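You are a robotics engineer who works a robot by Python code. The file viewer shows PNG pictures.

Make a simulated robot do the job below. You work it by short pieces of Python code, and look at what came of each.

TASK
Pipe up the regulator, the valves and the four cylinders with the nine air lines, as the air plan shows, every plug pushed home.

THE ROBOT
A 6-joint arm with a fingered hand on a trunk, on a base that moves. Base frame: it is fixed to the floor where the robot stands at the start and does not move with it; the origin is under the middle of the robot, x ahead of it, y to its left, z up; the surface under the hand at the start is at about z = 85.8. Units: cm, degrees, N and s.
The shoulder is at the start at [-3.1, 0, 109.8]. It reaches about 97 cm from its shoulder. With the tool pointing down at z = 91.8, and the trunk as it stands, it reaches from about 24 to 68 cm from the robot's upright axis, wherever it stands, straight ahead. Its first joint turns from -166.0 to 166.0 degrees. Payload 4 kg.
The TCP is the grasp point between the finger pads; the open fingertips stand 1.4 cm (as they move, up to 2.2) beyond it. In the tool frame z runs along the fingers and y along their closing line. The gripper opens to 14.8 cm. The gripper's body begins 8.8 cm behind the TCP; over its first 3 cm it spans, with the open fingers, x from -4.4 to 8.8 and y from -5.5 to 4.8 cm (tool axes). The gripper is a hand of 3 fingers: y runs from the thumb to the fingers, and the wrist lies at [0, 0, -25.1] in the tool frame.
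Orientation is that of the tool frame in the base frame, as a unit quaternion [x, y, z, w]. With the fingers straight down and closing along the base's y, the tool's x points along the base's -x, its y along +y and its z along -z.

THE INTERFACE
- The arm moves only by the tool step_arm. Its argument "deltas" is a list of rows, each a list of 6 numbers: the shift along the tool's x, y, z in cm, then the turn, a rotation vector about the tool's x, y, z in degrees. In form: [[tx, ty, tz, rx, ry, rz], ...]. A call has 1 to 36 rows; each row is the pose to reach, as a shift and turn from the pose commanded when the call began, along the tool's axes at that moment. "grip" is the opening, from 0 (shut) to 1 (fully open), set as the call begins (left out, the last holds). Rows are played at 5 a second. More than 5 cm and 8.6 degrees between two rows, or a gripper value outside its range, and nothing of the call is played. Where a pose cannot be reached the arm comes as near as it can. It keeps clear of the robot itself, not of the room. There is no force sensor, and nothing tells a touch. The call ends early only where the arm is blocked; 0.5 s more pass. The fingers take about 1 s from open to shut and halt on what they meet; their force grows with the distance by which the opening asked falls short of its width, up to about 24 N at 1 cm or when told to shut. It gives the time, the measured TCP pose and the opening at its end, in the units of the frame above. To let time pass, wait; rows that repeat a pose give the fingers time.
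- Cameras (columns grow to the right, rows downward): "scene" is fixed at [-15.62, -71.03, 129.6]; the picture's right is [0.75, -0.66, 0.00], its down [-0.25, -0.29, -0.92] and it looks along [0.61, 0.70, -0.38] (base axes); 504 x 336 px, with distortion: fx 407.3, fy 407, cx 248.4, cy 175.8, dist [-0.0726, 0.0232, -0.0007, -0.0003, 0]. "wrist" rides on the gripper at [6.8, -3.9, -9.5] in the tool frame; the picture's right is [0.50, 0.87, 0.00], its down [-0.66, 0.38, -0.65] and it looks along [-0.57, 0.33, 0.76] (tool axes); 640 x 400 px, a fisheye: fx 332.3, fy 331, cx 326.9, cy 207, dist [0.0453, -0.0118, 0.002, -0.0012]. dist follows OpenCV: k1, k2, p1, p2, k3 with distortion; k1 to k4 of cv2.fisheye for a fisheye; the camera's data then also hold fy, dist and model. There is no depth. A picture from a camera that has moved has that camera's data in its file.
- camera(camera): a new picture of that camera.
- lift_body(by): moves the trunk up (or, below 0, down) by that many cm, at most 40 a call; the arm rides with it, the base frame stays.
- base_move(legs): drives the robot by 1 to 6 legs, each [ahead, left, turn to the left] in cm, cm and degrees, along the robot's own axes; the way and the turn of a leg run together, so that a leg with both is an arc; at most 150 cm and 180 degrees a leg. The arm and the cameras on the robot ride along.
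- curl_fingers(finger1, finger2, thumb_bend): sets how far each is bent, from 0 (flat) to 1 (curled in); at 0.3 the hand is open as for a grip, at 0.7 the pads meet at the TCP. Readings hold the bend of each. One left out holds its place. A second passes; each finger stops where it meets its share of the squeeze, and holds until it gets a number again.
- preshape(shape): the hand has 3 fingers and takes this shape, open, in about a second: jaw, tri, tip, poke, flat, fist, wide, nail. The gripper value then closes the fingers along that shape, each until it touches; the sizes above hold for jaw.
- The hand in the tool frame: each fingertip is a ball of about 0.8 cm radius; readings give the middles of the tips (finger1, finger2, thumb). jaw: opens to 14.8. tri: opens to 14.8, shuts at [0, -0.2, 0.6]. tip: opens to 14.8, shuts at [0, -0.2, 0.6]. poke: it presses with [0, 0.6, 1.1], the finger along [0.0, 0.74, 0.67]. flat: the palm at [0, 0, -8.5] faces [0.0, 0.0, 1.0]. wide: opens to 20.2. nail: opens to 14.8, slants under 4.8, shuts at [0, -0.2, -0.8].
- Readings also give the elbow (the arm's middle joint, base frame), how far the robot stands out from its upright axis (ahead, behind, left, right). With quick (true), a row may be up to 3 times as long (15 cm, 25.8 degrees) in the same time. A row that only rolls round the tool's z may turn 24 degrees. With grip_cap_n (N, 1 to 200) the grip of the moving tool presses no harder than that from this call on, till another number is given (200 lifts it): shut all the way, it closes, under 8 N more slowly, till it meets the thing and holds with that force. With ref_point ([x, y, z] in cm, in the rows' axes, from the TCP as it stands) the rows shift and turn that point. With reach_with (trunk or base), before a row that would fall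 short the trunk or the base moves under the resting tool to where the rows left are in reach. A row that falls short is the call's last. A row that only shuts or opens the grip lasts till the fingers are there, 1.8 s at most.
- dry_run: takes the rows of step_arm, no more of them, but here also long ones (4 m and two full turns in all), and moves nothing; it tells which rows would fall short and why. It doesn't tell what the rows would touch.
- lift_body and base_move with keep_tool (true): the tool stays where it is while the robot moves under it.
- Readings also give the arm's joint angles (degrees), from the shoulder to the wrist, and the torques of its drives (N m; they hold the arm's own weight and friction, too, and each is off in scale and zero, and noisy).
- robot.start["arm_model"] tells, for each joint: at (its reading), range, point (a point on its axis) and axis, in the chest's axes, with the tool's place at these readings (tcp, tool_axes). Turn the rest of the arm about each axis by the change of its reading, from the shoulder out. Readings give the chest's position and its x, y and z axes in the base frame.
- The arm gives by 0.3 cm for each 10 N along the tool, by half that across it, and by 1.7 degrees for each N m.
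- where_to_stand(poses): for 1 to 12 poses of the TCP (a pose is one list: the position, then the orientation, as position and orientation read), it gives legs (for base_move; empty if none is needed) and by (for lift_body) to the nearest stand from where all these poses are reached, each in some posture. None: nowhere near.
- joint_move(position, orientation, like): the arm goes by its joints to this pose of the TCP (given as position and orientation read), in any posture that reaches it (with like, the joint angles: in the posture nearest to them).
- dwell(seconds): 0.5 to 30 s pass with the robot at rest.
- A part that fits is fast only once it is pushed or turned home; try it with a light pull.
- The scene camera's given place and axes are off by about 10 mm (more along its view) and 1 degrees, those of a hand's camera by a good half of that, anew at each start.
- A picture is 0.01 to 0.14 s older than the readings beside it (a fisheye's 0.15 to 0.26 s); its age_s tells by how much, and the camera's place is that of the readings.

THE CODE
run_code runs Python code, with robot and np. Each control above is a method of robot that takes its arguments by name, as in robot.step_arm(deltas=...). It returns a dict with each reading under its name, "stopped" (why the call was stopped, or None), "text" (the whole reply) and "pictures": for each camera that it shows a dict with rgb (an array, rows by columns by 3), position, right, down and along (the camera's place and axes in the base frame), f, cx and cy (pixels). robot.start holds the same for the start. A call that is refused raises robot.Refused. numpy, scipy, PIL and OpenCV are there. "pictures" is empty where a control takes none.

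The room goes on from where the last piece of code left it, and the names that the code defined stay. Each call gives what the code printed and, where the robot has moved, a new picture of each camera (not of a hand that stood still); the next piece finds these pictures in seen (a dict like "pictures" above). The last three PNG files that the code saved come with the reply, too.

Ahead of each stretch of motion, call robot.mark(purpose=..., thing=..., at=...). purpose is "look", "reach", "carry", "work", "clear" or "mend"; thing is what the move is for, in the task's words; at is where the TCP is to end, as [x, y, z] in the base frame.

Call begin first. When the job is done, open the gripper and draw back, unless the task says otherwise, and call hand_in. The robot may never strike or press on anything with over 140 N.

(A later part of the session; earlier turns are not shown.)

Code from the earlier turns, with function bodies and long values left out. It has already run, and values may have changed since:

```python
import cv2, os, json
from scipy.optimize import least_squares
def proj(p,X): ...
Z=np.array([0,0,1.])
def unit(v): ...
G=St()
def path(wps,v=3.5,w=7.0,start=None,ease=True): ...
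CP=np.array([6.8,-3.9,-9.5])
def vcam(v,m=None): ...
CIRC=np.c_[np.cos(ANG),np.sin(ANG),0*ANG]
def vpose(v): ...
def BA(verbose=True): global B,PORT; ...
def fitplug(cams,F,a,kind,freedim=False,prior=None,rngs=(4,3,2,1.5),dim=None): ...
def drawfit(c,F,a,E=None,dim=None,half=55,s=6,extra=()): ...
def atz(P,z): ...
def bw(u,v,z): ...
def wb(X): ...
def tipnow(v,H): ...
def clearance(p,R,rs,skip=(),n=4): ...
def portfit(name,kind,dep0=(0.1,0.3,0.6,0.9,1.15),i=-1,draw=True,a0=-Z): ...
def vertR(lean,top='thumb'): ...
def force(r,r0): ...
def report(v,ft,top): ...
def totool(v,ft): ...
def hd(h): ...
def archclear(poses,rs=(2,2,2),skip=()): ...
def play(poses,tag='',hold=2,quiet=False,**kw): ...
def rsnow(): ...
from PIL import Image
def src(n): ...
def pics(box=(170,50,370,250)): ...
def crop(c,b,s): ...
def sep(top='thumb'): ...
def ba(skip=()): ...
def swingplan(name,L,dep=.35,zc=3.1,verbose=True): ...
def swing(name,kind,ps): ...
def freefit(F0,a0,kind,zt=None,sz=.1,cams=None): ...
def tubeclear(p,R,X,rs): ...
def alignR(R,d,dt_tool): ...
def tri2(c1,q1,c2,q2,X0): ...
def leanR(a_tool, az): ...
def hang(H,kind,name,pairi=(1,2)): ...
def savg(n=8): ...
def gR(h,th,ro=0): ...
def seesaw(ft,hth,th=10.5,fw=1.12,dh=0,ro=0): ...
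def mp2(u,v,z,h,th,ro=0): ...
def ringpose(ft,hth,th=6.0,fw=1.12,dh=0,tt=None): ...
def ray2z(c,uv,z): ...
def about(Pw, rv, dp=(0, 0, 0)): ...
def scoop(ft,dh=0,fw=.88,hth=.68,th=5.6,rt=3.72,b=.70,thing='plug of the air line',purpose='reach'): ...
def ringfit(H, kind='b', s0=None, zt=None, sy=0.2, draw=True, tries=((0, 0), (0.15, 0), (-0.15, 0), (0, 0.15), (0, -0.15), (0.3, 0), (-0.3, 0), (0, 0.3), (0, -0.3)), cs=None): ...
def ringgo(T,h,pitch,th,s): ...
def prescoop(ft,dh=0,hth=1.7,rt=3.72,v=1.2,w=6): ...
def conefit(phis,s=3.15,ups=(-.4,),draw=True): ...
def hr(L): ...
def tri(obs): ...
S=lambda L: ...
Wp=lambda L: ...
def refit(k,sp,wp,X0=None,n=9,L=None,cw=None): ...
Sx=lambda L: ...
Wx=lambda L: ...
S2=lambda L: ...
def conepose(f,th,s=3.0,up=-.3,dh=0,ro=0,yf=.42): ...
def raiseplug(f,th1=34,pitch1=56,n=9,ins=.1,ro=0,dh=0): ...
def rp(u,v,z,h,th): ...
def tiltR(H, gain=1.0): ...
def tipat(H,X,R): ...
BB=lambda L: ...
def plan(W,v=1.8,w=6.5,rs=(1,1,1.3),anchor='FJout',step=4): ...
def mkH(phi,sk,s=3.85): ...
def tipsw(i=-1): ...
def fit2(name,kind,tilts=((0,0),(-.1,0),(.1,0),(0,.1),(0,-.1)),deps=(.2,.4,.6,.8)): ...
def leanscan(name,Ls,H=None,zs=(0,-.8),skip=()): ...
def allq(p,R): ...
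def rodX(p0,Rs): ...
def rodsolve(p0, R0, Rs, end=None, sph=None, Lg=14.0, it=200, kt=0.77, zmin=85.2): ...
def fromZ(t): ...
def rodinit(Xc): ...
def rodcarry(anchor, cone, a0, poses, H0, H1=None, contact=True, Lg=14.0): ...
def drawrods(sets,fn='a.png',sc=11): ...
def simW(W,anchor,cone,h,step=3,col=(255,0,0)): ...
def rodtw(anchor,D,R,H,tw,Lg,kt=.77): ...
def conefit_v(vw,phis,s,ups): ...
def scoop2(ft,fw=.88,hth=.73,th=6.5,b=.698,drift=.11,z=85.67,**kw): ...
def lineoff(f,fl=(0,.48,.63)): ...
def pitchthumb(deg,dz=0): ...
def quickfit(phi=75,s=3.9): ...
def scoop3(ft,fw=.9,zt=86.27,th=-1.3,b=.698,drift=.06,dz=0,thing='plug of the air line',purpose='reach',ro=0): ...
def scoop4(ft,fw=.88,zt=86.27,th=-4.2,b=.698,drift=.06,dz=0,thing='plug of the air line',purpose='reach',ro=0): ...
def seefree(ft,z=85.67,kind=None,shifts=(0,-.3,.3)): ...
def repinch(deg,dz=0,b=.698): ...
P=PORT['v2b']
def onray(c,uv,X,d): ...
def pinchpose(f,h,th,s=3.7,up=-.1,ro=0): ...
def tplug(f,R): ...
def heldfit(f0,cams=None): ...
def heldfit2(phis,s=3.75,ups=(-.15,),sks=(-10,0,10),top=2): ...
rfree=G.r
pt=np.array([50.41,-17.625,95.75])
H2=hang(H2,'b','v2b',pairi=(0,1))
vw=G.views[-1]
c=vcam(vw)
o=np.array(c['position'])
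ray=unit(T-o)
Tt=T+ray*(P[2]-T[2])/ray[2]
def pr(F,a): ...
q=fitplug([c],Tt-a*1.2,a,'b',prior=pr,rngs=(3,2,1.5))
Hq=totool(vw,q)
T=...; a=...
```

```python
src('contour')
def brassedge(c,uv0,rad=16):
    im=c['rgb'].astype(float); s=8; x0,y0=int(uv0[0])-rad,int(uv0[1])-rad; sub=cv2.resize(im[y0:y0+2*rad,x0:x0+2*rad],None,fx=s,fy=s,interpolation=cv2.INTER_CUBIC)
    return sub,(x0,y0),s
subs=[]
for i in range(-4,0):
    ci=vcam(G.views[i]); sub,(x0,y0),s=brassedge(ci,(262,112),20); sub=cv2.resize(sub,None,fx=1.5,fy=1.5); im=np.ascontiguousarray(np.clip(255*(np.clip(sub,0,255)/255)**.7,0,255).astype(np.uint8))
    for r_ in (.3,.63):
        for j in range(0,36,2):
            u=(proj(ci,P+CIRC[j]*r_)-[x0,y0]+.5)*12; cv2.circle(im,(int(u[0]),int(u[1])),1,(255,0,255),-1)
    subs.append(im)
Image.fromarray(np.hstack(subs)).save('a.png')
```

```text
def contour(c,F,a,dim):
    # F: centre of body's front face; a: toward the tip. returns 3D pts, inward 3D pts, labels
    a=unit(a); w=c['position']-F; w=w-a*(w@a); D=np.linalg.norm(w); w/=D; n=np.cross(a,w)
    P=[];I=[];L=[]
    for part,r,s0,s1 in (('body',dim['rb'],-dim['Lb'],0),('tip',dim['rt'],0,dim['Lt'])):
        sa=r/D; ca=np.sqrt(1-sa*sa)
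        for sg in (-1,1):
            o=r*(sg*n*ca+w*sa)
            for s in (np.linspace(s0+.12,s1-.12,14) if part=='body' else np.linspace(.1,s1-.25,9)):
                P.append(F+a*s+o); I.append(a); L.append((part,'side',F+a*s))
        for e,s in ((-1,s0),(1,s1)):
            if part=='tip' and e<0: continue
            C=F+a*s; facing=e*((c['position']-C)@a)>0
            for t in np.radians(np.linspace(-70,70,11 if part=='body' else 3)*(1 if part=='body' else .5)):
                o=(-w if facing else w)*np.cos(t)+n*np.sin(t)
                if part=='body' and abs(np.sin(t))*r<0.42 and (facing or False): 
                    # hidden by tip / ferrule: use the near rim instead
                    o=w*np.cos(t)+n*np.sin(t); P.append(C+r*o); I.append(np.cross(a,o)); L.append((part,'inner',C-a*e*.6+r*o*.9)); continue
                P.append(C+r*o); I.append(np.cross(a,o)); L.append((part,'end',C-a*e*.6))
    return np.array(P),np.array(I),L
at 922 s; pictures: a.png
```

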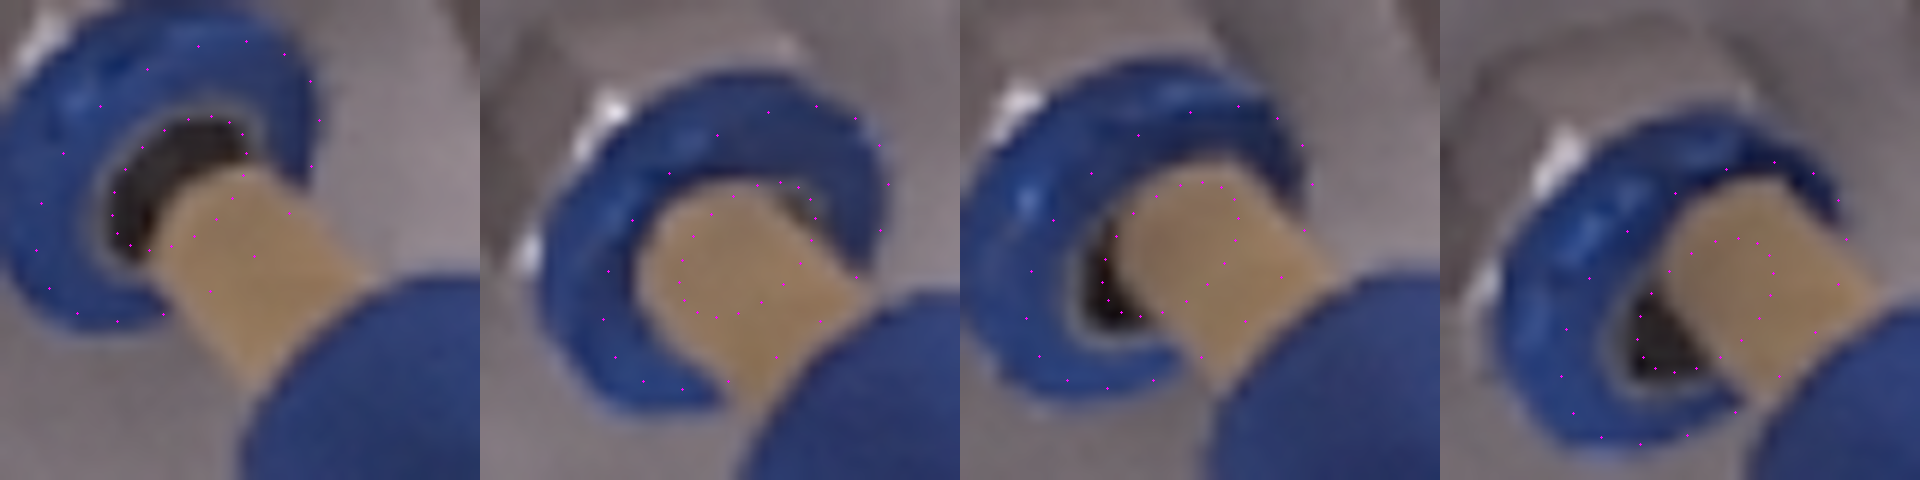

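```python
for i,(x,y) in zip(range(-4,0),[(215,232),(703-480,248),(1183-960,228),(1728-1440,245)]):
    ci=vcam(G.views[i]); uv=(242+x/12-.5,92+y/12-.5); print(i,[wb(ray2z(ci,uv,P[2]+h)-P) for h in (0,.2)],'f-line',wb(tipsw(i)[:2].mean(0)-P),G.views[i]['p'])
```

```text
-4 [array([0.35, 0.02, 0.  ]), array([ 0.11, -0.02,  0.2 ])] f-line [ 0.01 -0.18  5.42] [ 50.37 -17.58  96.6 ]
-3 [array([-0.18, -0.14,  0.  ]), array([-0.42, -0.18,  0.2 ])] f-line [ 0.04 -0.14  4.98] [ 50.44 -17.67  96.03]
-2 [array([-0.06,  0.08,  0.  ]), array([-0.3 ,  0.04,  0.2 ])] f-line [ 0.09 -0.01  5.12] [ 50.36 -17.45  96.1 ]
-1 [array([-0.2 ,  0.19,  0.  ]), array([-0.45,  0.14,  0.2 ])] f-line [ 0.02 -0.01  4.88] [ 50.36 -17.51  95.84]
at 922 s; pictures: none, as the robot has not moved
```

```python
def tipfit(name,h,i=-1,guess=None,draw=True):
    # tip of the stem from its brass outline, at an assumed height h over the port
    P=PORT[name]; vw=G.views[i]; c=vcam(vw); T0,a=tipnow(vw,guess or H2); T0=ray2z(c,proj(c,T0),P[2]+h); im=c['rgb'].astype(float); br=im[...,0]-im[...,2]
    w=c['position']-T0; w=unit(w-a*(w@a)); n=np.cross(a,w)
    def pts(T):
        X=[];I=[]
        for t in np.radians(np.linspace(-75,75,11)): X.append(T+.296*(w*np.cos(t)+n*np.sin(t))-a*.02); I.append(T-a*.3)
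        for sg in (-1,1):
            for s in (.15,.3,.45): X.append(T-a*s+sg*.296*n); I.append(T-a*s)
        return proj(c,np.array(X)),proj(c,np.array(I))
    from scipy.ndimage import map_coordinates
    T=T0.copy()
    for rng in (6,4,3):
        u,ui=pts(T); d=u-ui; d/=np.linalg.norm(d,axis=1)[:,None]; E=[]; ts=np.arange(-rng,rng+.01,.25)
        for j in range(len(u)):
            q=u[j]+ts[:,None]*d[j]; v=map_coordinates(br,[q[:,1],q[:,0]],order=1); g=-(v[4:]-v[:-4]); k=g.argmax()
            if g[k]>8 and v[k]>8: E.append((j,q[k+2],d[j]))
        def f(x):
            u,_=pts(T0+np.r_[x,0]); return np.array([(u[j]-e)@dd for j,e,dd in E])
        so=least_squares(f,(T-T0)[:2],loss='soft_l1',f_scale=.5); T=T0+np.r_[so.x,0]
    print('tip-port',wb(T-P),len(E),'rms %.2f'%np.sqrt(np.mean(so.fun**2)),'f-line',wb(tipsw(i)[:2].mean(0)-P))
    if draw:
        u0=proj(c,T).round().astype(int); x0,y0=u0-25; img=np.ascontiguousarray(crop(c,(x0,y0,x0+50,y0+50),16))
        for u in pts(T)[0]: q=(u-[x0,y0]+.5)*16; cv2.circle(img,(int(q[0]),int(q[1])),2,(0,255,0),-1)
        for j in range(0,36,2): q=(proj(c,P+CIRC[j]*.3)-[x0,y0]+.5)*16; cv2.circle(img,(int(q[0]),int(q[1])),2,(255,0,255),-1)
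        Image.fromarray(img).save('b.png')
    return T-P
tipfit('v2b',0); tipfit('v2b',.125,-2,draw=False)
play([(G.p+Z*.3,G.R),(np.array([50.65,-17.68,96.4]),G.R),(np.array([50.61,-17.635,96.25]),G.R),(np.array([50.61,-17.635,96.08]),G.R)],tag='over',hold=2); print(force(G.r,rfree),sep())
h=(tipsw()[:2].mean(0)-P)[2]-4.97; d=tipfit('v2b',h)
```

```text
tip-port [-0.22  0.18  0.  ] 12 rms 0.20 f-line [ 0.02 -0.    4.88]
tip-port [-0.24  0.06  0.12] 14 rms 0.32 f-line [ 0.09 -0.    5.12]
t 923.0 pos [50.54, -17.53, 96.02] err [-0.07  0.11 -0.06] rot err [0.07 0.11 0.06] gap 0.75 stopped None
  tips [[0.91, 0.58, 0.75], [-0.93, 0.43, 0.68], [0.01, -1.63, 0.48]] bend [0.69, 0.69, 0.65] 
  q [36.8, 36.5, 0.0, 113.1, 81.4, 45.3, -136.5] tau [0.8, -19.06, -0.05, -4.08, 0.24, 0.4, -0.02]
[ 0.24  0.41 -0.11] 1.85
tip-port [-0.17  0.09  0.04] 13 rms 0.24 f-line [0.16 0.01 5.01]
at 923 s; pictures: scene, wrist, b.png
```

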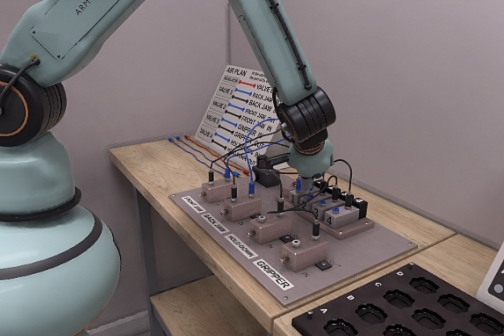

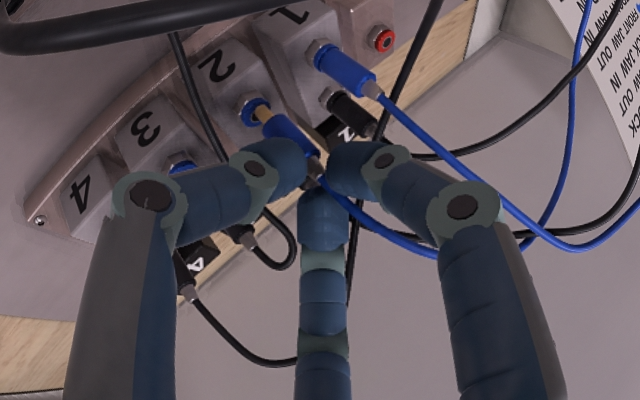

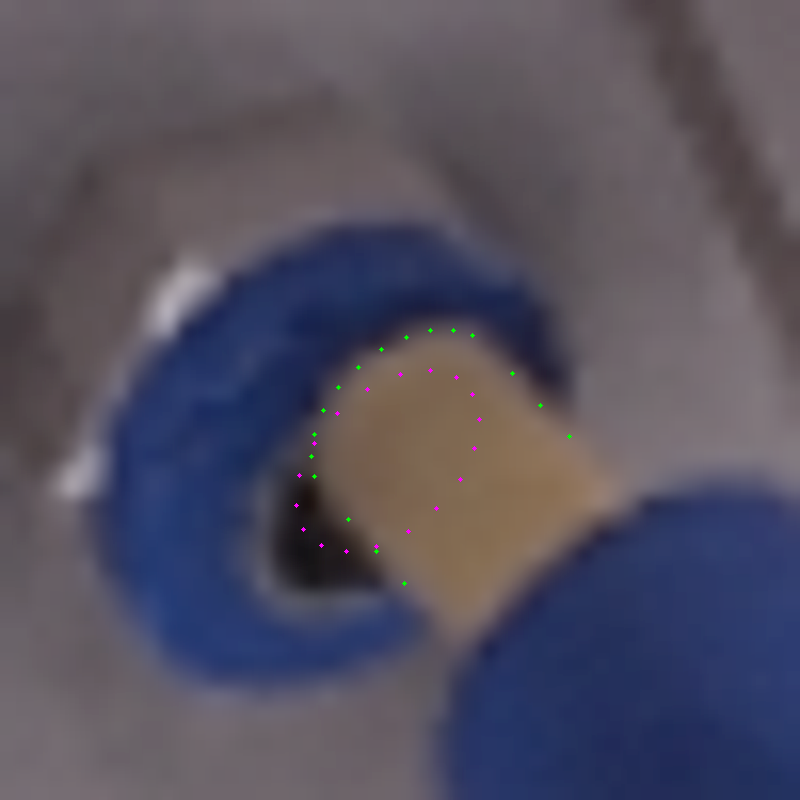

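```python
t=ba(['v2b']); print(t); d=tipfit('v2b',0); print(wb(vpose(G.views[-1])[0]),wb(G.views[-1]['p']))
f=heldfit2((42,48),3.8,sks=(-4,2),top=3); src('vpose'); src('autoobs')
```

```text
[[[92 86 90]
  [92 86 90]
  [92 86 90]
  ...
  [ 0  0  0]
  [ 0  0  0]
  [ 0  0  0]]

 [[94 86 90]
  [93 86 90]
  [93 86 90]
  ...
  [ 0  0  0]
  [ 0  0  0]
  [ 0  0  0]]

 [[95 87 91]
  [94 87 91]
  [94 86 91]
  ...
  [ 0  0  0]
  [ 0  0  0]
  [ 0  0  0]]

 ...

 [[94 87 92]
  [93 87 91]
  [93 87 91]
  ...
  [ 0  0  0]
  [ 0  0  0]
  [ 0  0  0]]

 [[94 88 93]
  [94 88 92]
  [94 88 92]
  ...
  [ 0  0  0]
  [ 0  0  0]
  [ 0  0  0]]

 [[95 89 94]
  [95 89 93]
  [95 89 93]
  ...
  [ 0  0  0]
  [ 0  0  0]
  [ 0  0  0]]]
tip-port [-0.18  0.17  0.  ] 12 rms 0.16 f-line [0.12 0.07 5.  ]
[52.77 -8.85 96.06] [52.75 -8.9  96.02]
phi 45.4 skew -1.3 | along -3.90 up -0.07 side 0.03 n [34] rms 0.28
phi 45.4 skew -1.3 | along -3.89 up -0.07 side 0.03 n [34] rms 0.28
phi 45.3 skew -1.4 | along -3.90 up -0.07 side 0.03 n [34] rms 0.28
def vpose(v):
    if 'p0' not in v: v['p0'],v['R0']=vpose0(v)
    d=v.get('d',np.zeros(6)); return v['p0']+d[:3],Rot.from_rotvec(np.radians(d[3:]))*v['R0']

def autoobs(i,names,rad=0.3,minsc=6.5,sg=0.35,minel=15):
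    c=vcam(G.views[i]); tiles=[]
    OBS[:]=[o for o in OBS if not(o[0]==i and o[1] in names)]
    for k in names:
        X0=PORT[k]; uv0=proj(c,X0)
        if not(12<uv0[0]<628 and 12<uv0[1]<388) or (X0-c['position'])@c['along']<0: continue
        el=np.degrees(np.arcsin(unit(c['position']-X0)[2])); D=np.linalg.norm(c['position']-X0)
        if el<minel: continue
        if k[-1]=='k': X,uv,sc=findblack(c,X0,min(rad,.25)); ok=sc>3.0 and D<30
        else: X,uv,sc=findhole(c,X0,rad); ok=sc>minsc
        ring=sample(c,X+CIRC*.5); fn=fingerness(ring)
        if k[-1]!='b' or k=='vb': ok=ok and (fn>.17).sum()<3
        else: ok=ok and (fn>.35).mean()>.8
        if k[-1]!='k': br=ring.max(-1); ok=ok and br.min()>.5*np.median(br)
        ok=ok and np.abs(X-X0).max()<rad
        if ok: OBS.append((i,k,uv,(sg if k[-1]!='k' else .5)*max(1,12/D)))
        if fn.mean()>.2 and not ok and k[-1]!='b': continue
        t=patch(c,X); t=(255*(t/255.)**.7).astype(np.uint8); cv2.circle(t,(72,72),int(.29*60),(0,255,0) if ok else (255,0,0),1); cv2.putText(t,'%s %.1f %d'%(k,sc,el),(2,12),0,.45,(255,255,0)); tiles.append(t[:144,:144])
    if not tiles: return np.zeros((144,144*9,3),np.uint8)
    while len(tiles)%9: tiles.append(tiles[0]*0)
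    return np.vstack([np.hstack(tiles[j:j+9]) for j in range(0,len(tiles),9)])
at 923 s; pictures: b.png, a.png
```

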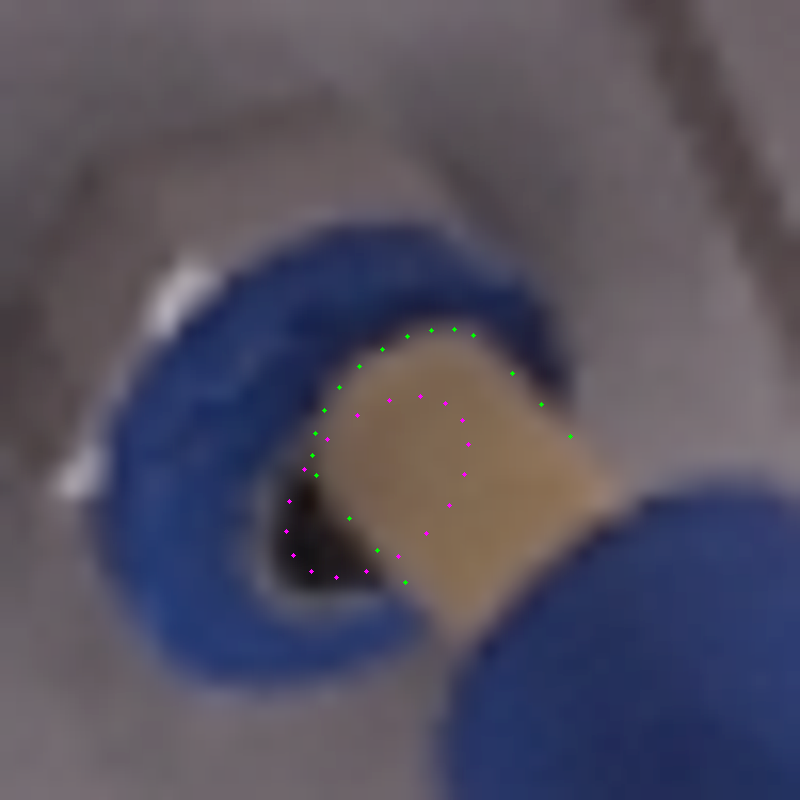

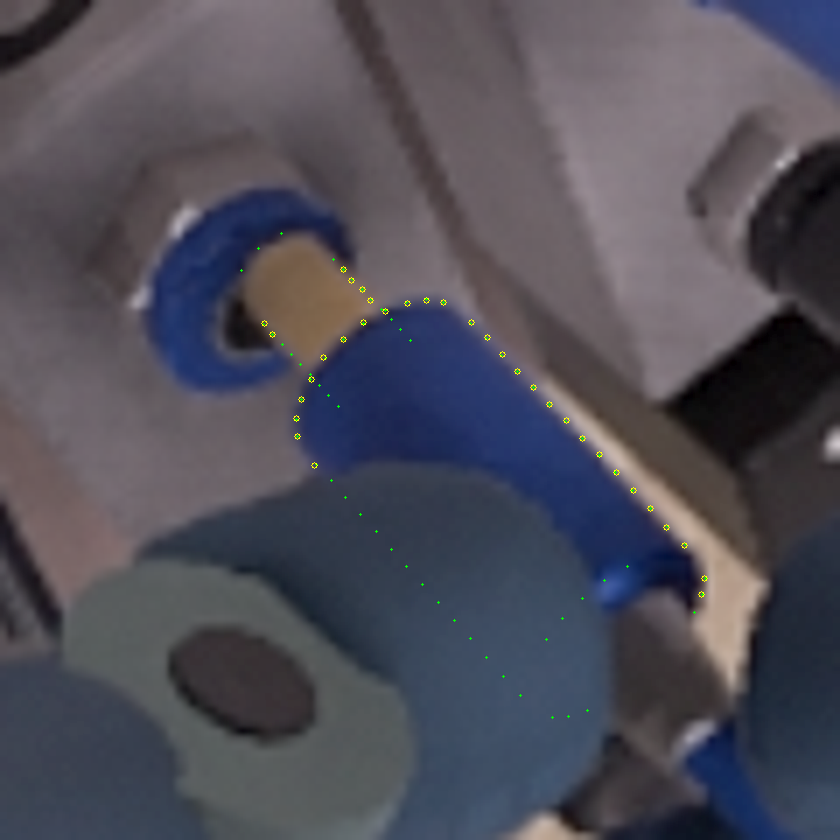

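```python
play([(G.p+Z*.2,G.R),(G.p+Z*.33+bw(0,-.12,0),G.R)],tag='over',hold=2); ba(['v2b']); print(force(G.r,rfree),sep())
f=heldfit2((44,),3.85,sks=(-3,),top=1); H2=dict(F=f['F'],a=f['a']); h=(tipsw()[:2].mean(0)-P)[2]-5.03; d=tipfit('v2b',max(h,0))
```

```text
t 923.9 pos [50.53, -17.56, 96.41] err [-0.06  0.19  0.  ] rot err [0.07 0.11 0.06] gap 0.75 stopped None
  tips [[0.91, 0.58, 0.75], [-0.93, 0.43, 0.68], [0.01, -1.63, 0.48]] bend [0.69, 0.69, 0.65] 
  q [36.8, 36.1, 0.0, 113.0, 80.8, 45.4, -135.7] tau [0.73, -19.03, -0.35, -4.3, 0.37, 0.53, 0.04]
[-0.42  0.02 -0.38] 1.85
phi 44.4 skew -2.8 | along -4.00 up -0.06 side 0.04 n [38] rms 0.36
tip-port [-0.13  0.05  0.34] 17 rms 0.28 f-line [0.14 0.   5.37]
at 924 s; pictures: scene, wrist, a.png, b.png
```

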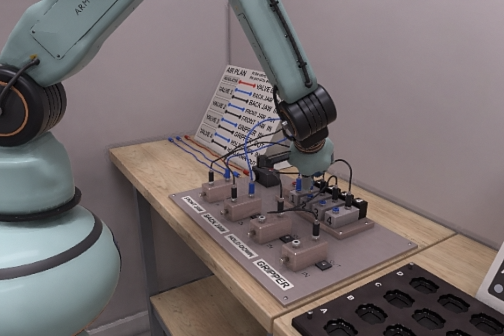

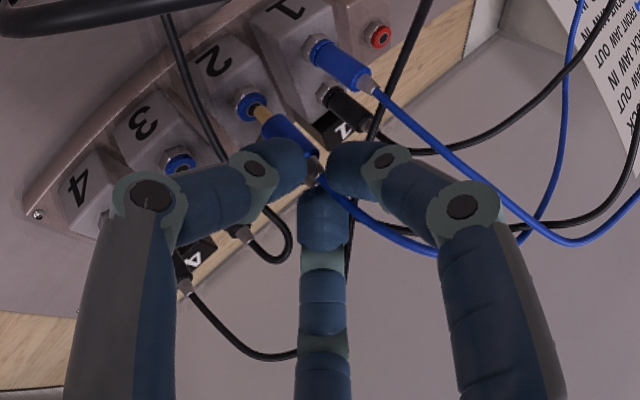

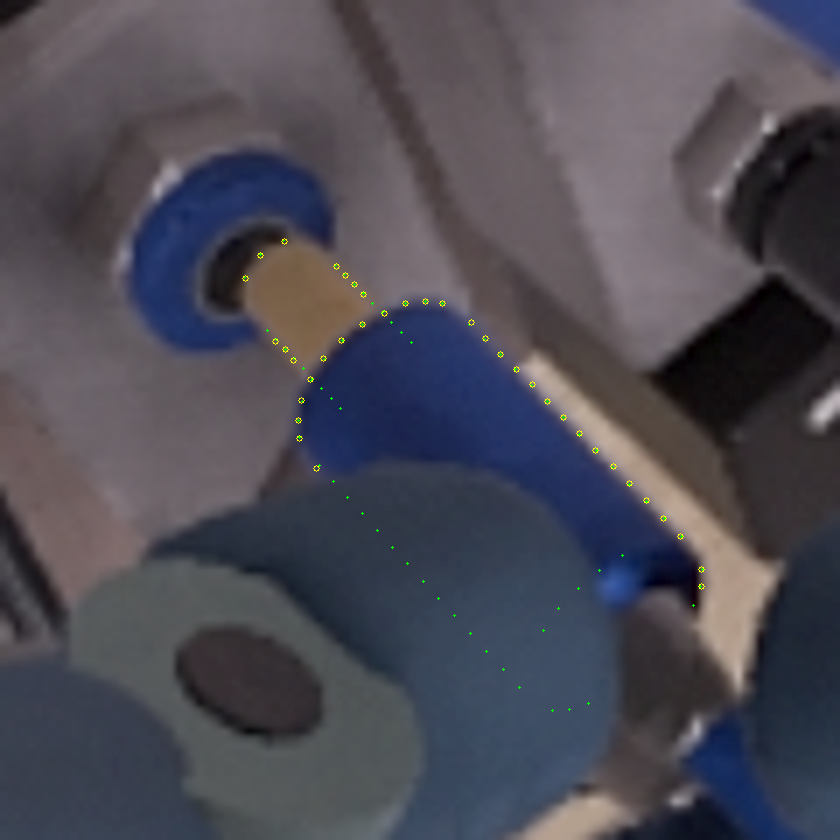

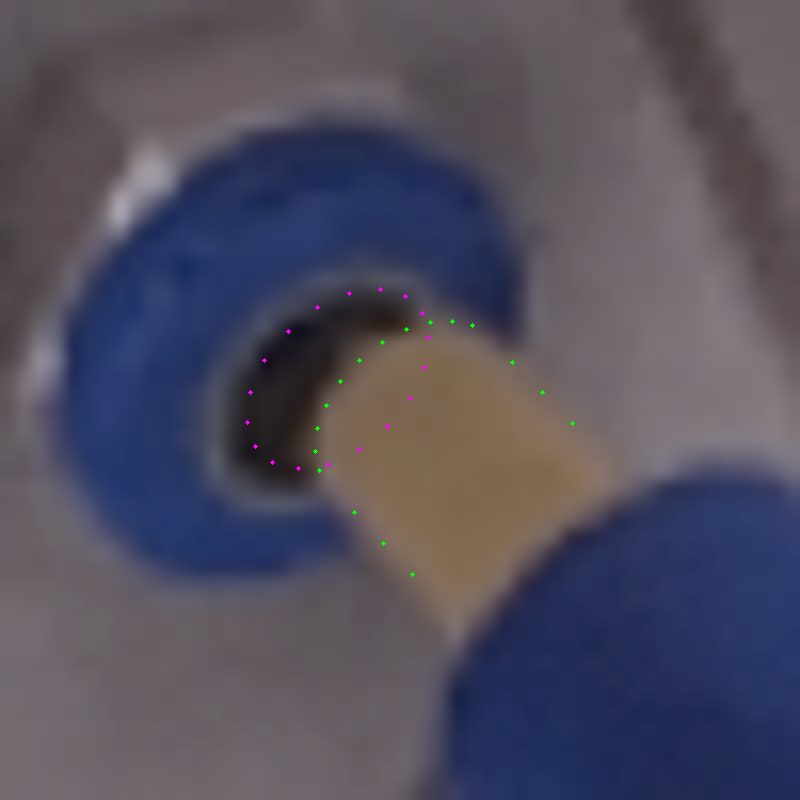

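```python
pt=np.array([50.62,-17.79,95.85]); play([(atz(pt,96.3),G.R),(atz(pt,96.15),G.R),(atz(pt,96.0),G.R),(pt,G.R)],tag='enter',hold=2); ba(['v2b']); print(force(G.r,rfree),sep())
f=heldfit2((44,),3.9,sks=(-3,),top=1); H2=dict(F=f['F'],a=f['a']); d=tipfit('v2b',0)
```

```text
t 925.2 pos [50.53, -17.52, 95.91] err [-0.09  0.27  0.06] rot err [-0.02  0.16  0.04] gap 0.75 stopped None
  tips [[0.91, 0.58, 0.75], [-0.93, 0.43, 0.68], [0.01, -1.63, 0.48]] bend [0.69, 0.69, 0.65] 
  q [36.9, 36.8, 0.0, 113.1, 81.5, 45.3, -136.8] tau [1.19, -18.75, -0.08, -3.94, 0.14, 0.37, 0.06]
[ 1.03  0.75 -0.22] 1.85
phi 43.5 skew -4.6 | along -3.94 up -0.04 side 0.02 n [27] rms 0.28
tip-port [-0.17 -0.06  0.  ] 1 rms 0.00 f-line [0.11 0.01 4.82]
at 925 s; pictures: scene, wrist, a.png, b.png
```

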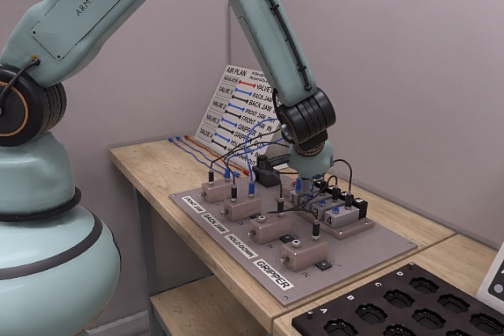

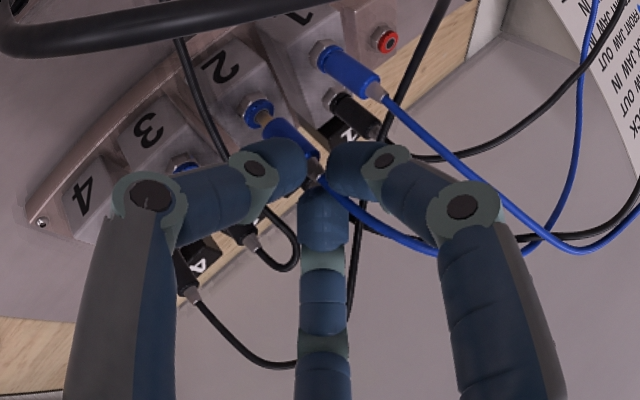

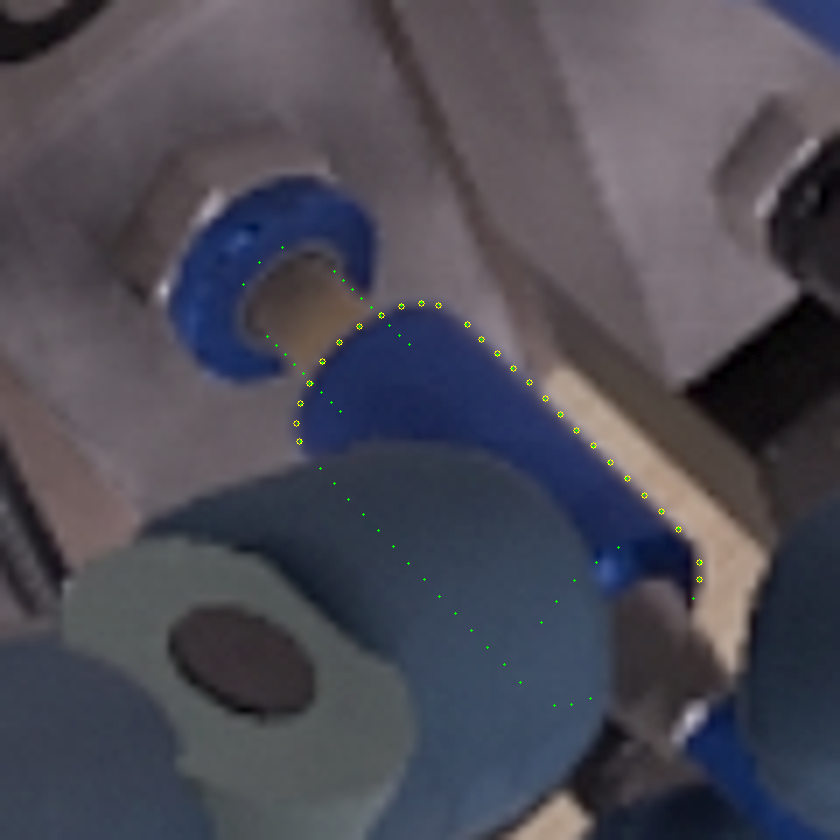

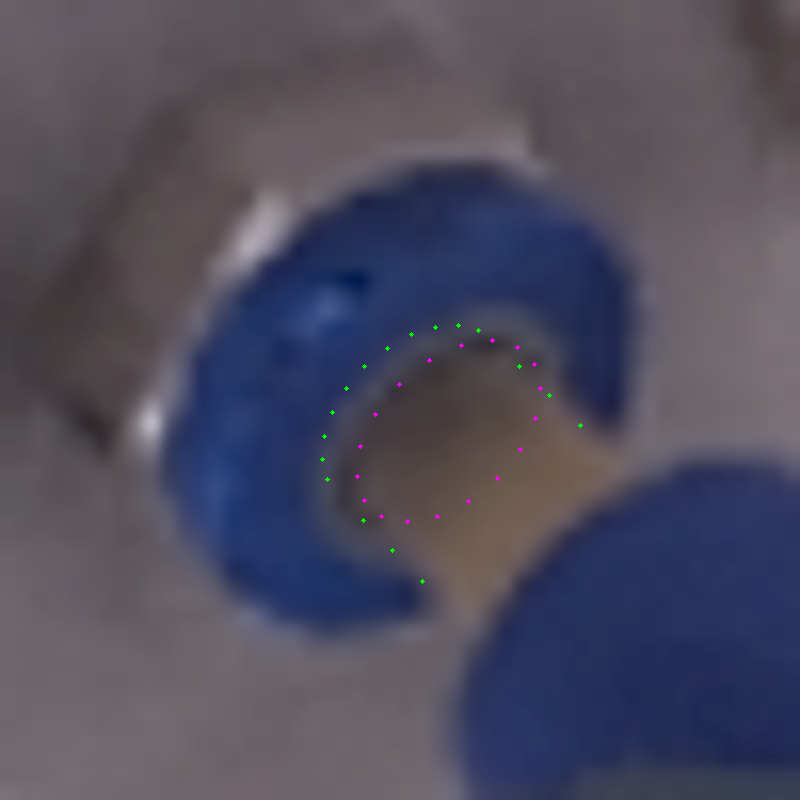

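```python
pb=G.p+bw(-.08,0,-.95); play(path([(pb,G.R)],v=.25,ease=False),tag='press',hold=1); ba(['v2b']); print(force(G.r,rfree),sep(),[np.round(wb(t-P),2) for t in tipsw()]); f=portfit('v2b','b',dep0=(.3,.5,.7))
```

```text
t 926.7 pos [50.43, -17.54, 95.12] err [-0.11  0.24  0.22] rot err [0.07 0.11 0.06] gap 0.62 stopped None
  tips [[0.71, 0.41, 0.63], [-0.82, 0.39, 0.64], [0.01, -1.63, 0.48]] bend [0.69, 0.69, 0.65] 
  q [37.0, 37.9, 0.0, 112.9, 82.5, 45.3, -138.2] tau [1.13, -15.41, -0.07, -1.91, -0.51, -0.76, 0.11]
[1.85 1.18 6.86] 1.53 [array([-0.51,  0.4 ,  4.05]), array([ 0.49, -0.76,  3.93]), array([-1.27, -1.07,  2.67])]
gap 0.69 axis [ 0.13  0.05 -0.99] tilt 7.7 at port [-0.01 -0.02] [23] rms 0.30 sd [0.08 0.01 0.1  0.01 0.09] | tool F [-0.12 -1.93  2.98] [-0.11 -0.61  0.79]
at 927 s; pictures: scene, wrist, a.png
```

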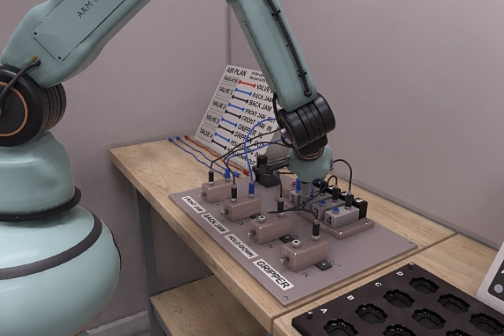

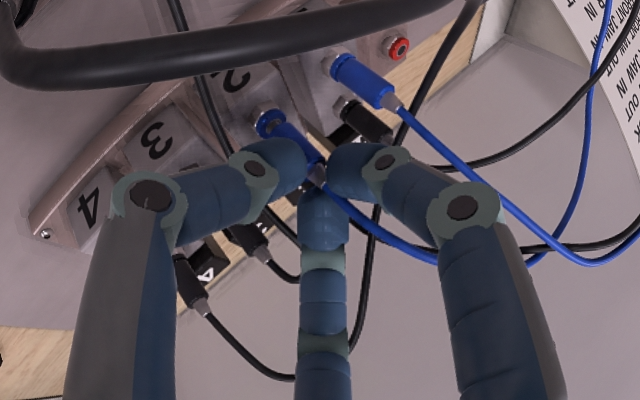

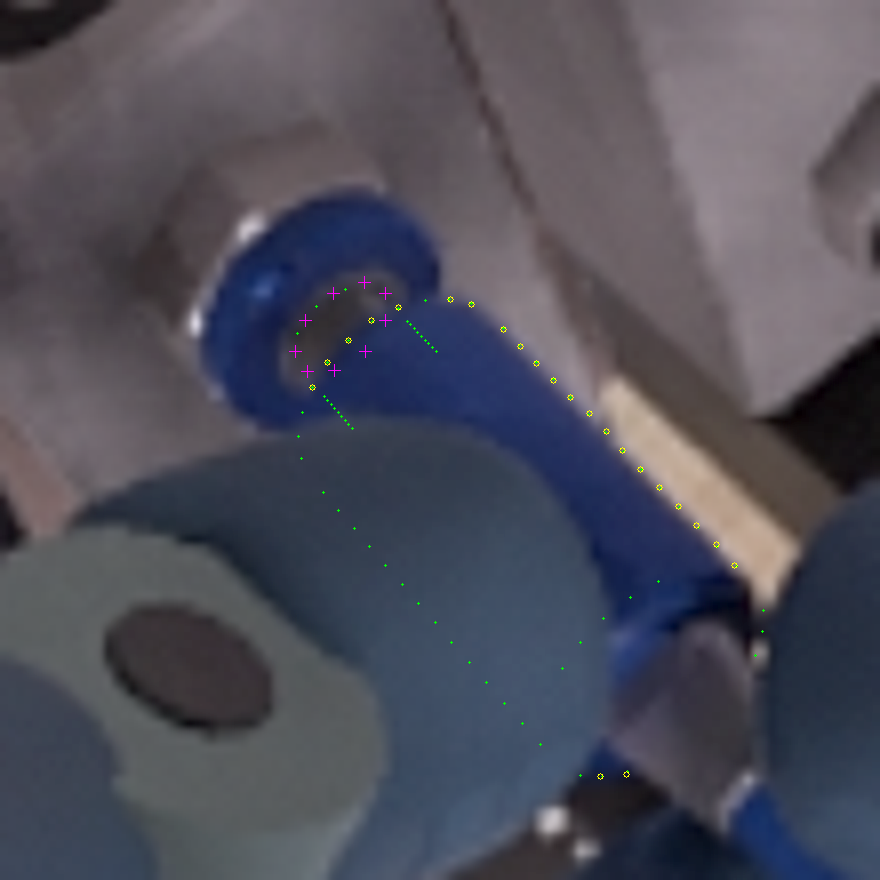

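```python
p,R=vpose(G.views[-1]); print(clearance(p,R,rsnow(),n=4),archclear([(p,R)],rsnow())[:4],wb(p+R.apply(CP))); 
print(np.array(G.r['joint torques'])-np.array(rfree['joint torques']))
q=fit2('v2b','b'); pics((250,120,370,240))
```

```text
[(1.84, 'th.2', 'c_v2b'), (1.98, 'f2.2', 'P_v2k'), (2.28, 'f2.1', 'P_v3k'), (2.46, 'th.2', 'c_v3b')] [(0.2, 'f2.1', 'K3', 0), (1.0, 'f1.2', 'B2', 0), (1.7, 'cam', 'K4', 0), (2.2, 'f1.1', 'B1', 0)] [ 41.27 -10.23  99.42]
[ 0.46  3.44  0.08  2.16 -0.77 -1.24  0.06]
79 F [-0.09 -0.05  0.68] a [ 0.11  0.04 -0.99] [24, 0] 0.29
75 F [-0.11 -0.05  0.7 ] a [ 0.12  0.05 -0.99] [23, 0] 0.28
75 F [-0.23 -0.08  0.85] a [ 0.28  0.07 -0.96] [22, 0] 0.25
tips [array([-0.51,  0.41,  4.05]), array([ 0.48, -0.75,  3.93]), array([-1.27, -1.07,  2.67])]
at 927 s; pictures: a.png, w.png, s.png
```

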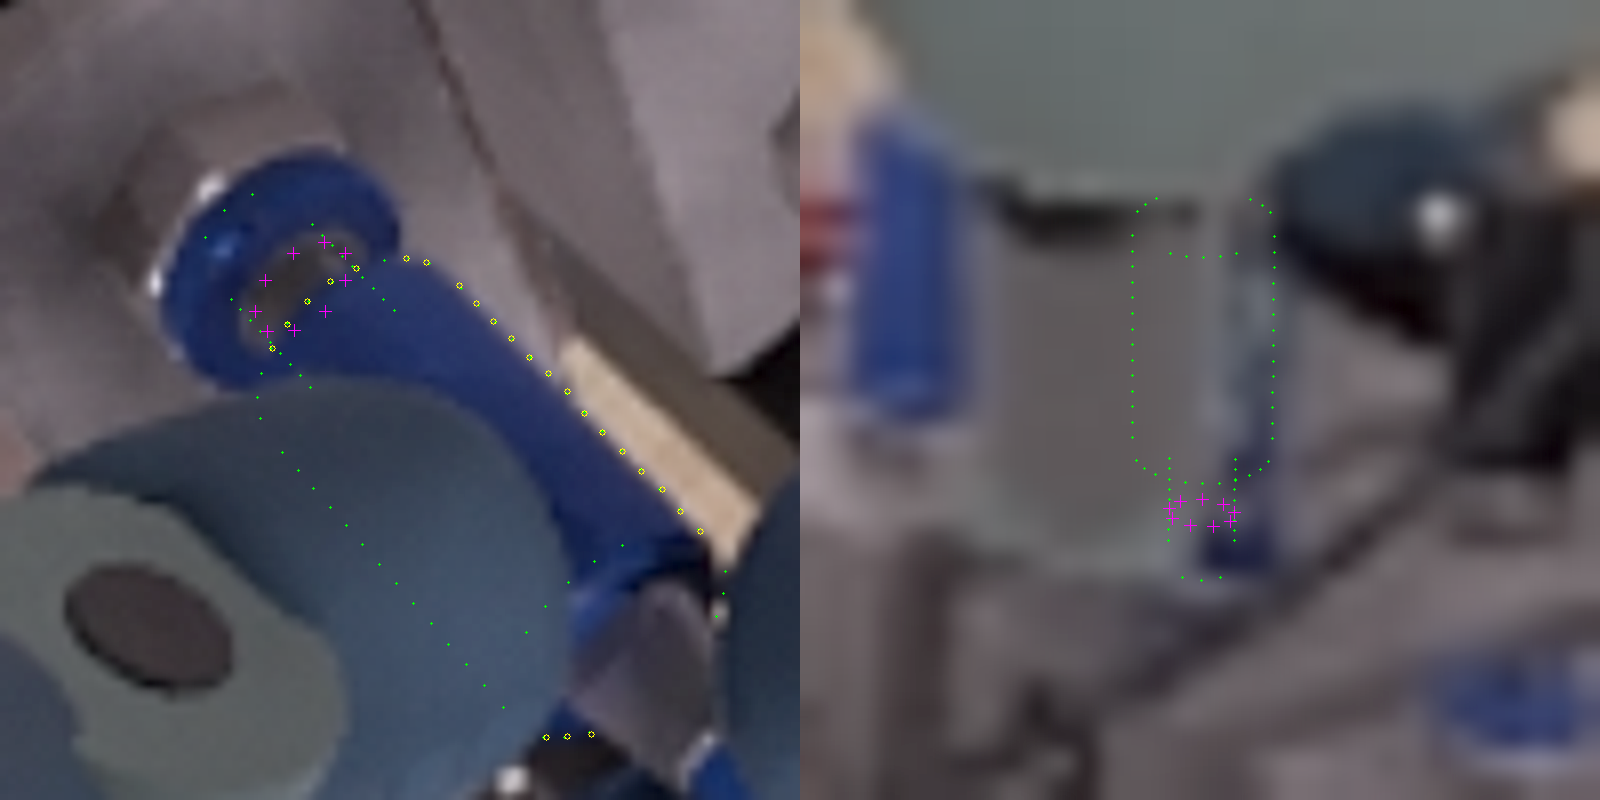

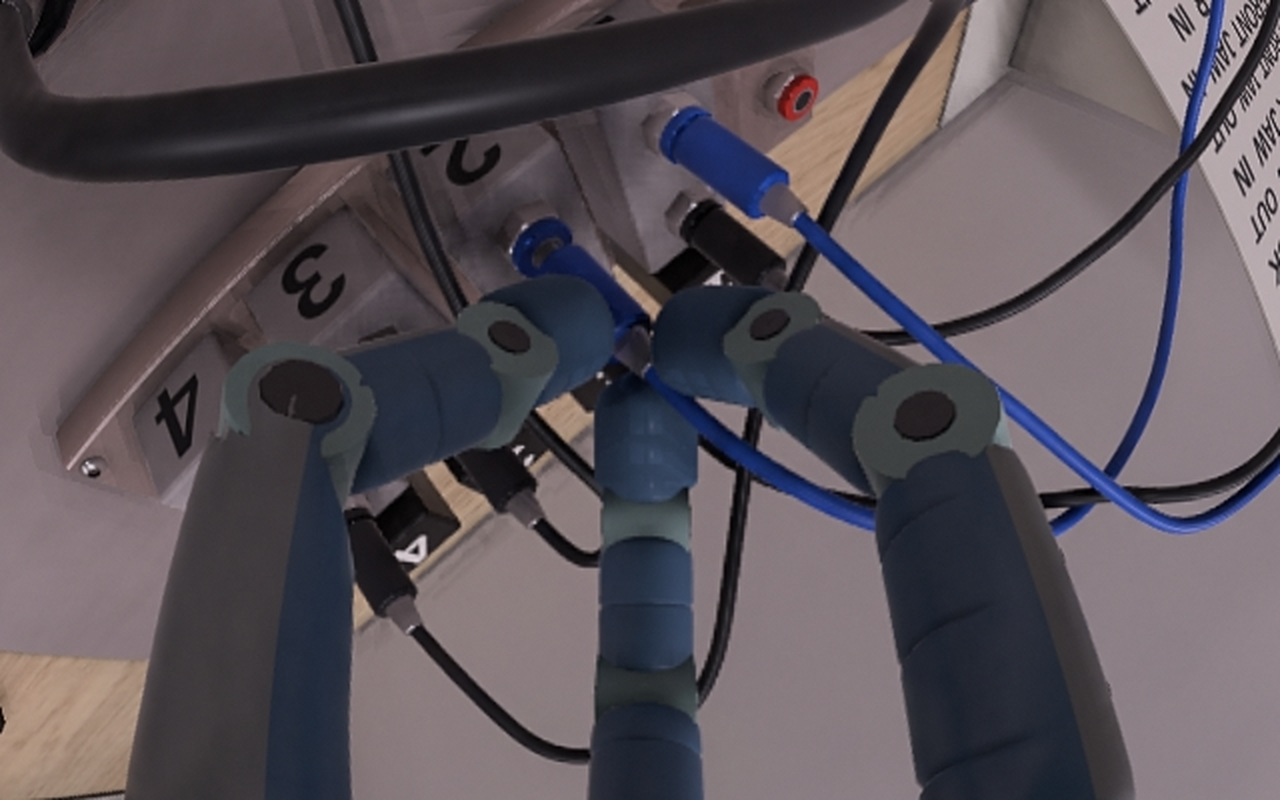

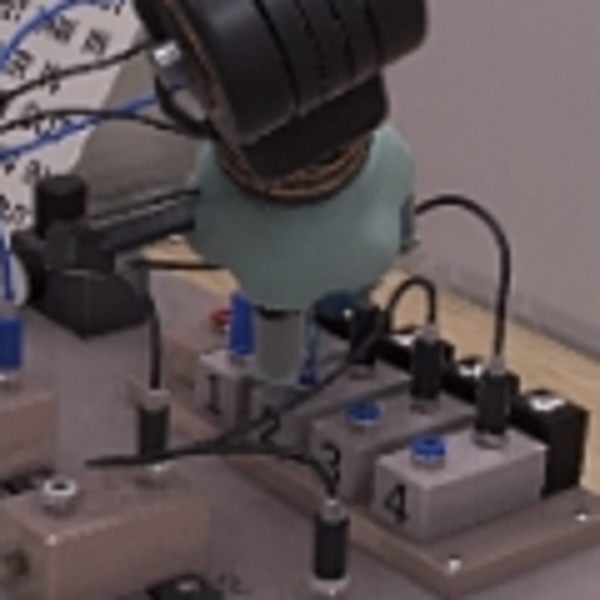

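```python
for L in (165,174,183,192,201):
    R1=vertR(hd(L)); pp=[(P+Z*z,R1) for z in (2.95,2.0)]
    print(L,[a[:3] for a in archclear(pp,skip=('B2',))[:3]],clearance(P+Z*2.0,R1,[1.2]*3,skip=('c_v2b',),n=2),clearance(P+Z*2.95,R1,[2.05]*3,skip=('c_v2b',),n=2))
ps=swingplan('v2b',176,dep=.55,zc=2.95)
```

```text
165 [(-0.9, 'f1.1', 'K4'), (-0.9, 'f2.2', 'K3'), (0.1, 'f1.0', 'K2')] [(0.69, 'f1.1', 'P_v1k'), (0.77, 'f1.2', 'P_v2k')] [(0.49, 'f1.1', 'P_v1k'), (0.91, 'f1.2', 'P_v2k')]
174 [(-1.0, 'f1.1', 'K4'), (-0.9, 'f2.2', 'K3'), (0.1, 'f1.0', 'B1')] [(0.68, 'f1.1', 'P_v1k'), (0.73, 'f1.1', 'P_v1b')] [(0.48, 'f1.1', 'P_v1k'), (0.88, 'f2.1', 'P_v3k')]
183 [(-1.3, 'f2.0', 'K3'), (-1.0, 'f1.1', 'K4'), (-0.5, 'f1.0', 'B1')] [(0.3, 'f1.1', 'P_v1b'), (0.74, 'f2.1', 'P_v3k')] [(0.49, 'f1.2', 'P_v1b'), (0.55, 'f2.1', 'P_v3k')]
192 [(-1.1, 'f1.0', 'B1'), (-0.9, 'f1.1', 'K4'), (-0.6, 'f2.0', 'K3')] [(-0.05, 'f1.1', 'P_v1b'), (0.67, 'f2.1', 'P_v3k')] [(0.02, 'f1.2', 'P_v1b'), (0.47, 'f2.1', 'P_v3k')]
201 [(-1.2, 'f1.0', 'B1'), (-0.8, 'f1.1', 'K4'), (0.1, 'f2.1', 'K3')] [(-0.4, 'f1.1', 'P_v1b'), (0.5, 'f2.2', 'P_v2k')] [(-0.33, 'f1.1', 'P_v1b'), (0.66, 'f2.2', 'P_v2k')]
plug [0.39, 0.43, 0.46, 0.49, 0.47, 0.4, 0.36, 0.36, 0.41, 0.46, 0.5, 0.52] (0.09, 'f1.1', 'P_v1k') [(-1.2, 'f2.1', 'K3', 8), (-0.9, 'f1.0', 'B1', 8)]
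rows 12 end q [18. 39.  0. 94.  2. 43. -6.] min margin [128.  79.  99.  34.  82.  72.  37.] min q6 26 max step 17 err 0.01 clear ((0.57, 'f1.1', 'P_v1k'), 11)
at 927 s; pictures: none, as the robot has not moved
```

```python
ps=swingplan('v2b',172,dep=.55,zc=2.95); f=swing('v2b','b',ps)
```

```text
plug [0.39, 0.42, 0.46, 0.48, 0.47, 0.39, 0.36, 0.36, 0.4, 0.46, 0.5, 0.52] (-0.0, 'f1.1', 'P_v1k') [(-1.1, 'f2.1', 'K3', 7), (-0.9, 'f1.1', 'B2', 11)]
rows 12 end q [18. 39.  0. 94.  2. 43. -2.] min margin [128.  79.  99.  33.  82.  72.  37.] min q6 25 max step 18 err 0.02 clear ((0.51, 'f1.1', 'P_v1k'), 11)
t 930.8 pos [51.19, -17.17, 93.81] err [-0.02  0.01 -0.04] rot err [-0.01 -0.14  0.02] gap 2.43 stopped None
  tips [[1.84, 1.03, 0.61], [-1.7, 1.03, 0.57], [0.04, -2.13, 0.56]] bend [0.63, 0.63, 0.63] 
  q [18.3, 38.7, 0.0, 94.1, 2.1, 43.1, -2.3] tau [0.36, -21.28, 0.0, -5.32, 0.05, -0.16, -0.03]
gap 0.74 axis [ 0.02 -0.03 -1.  ] tilt 1.9 at port [-0.01  0.  ] [33] rms 0.34 sd [0.01 0.02 0.05 0.02 0.01] | tool F [ 0.02 -0.04  2.21] [-0.03  0.02  1.  ]
TCP-port [ 0.02 -0.    2.95]
at 931 s; pictures: scene, wrist, a.png, b.png
```

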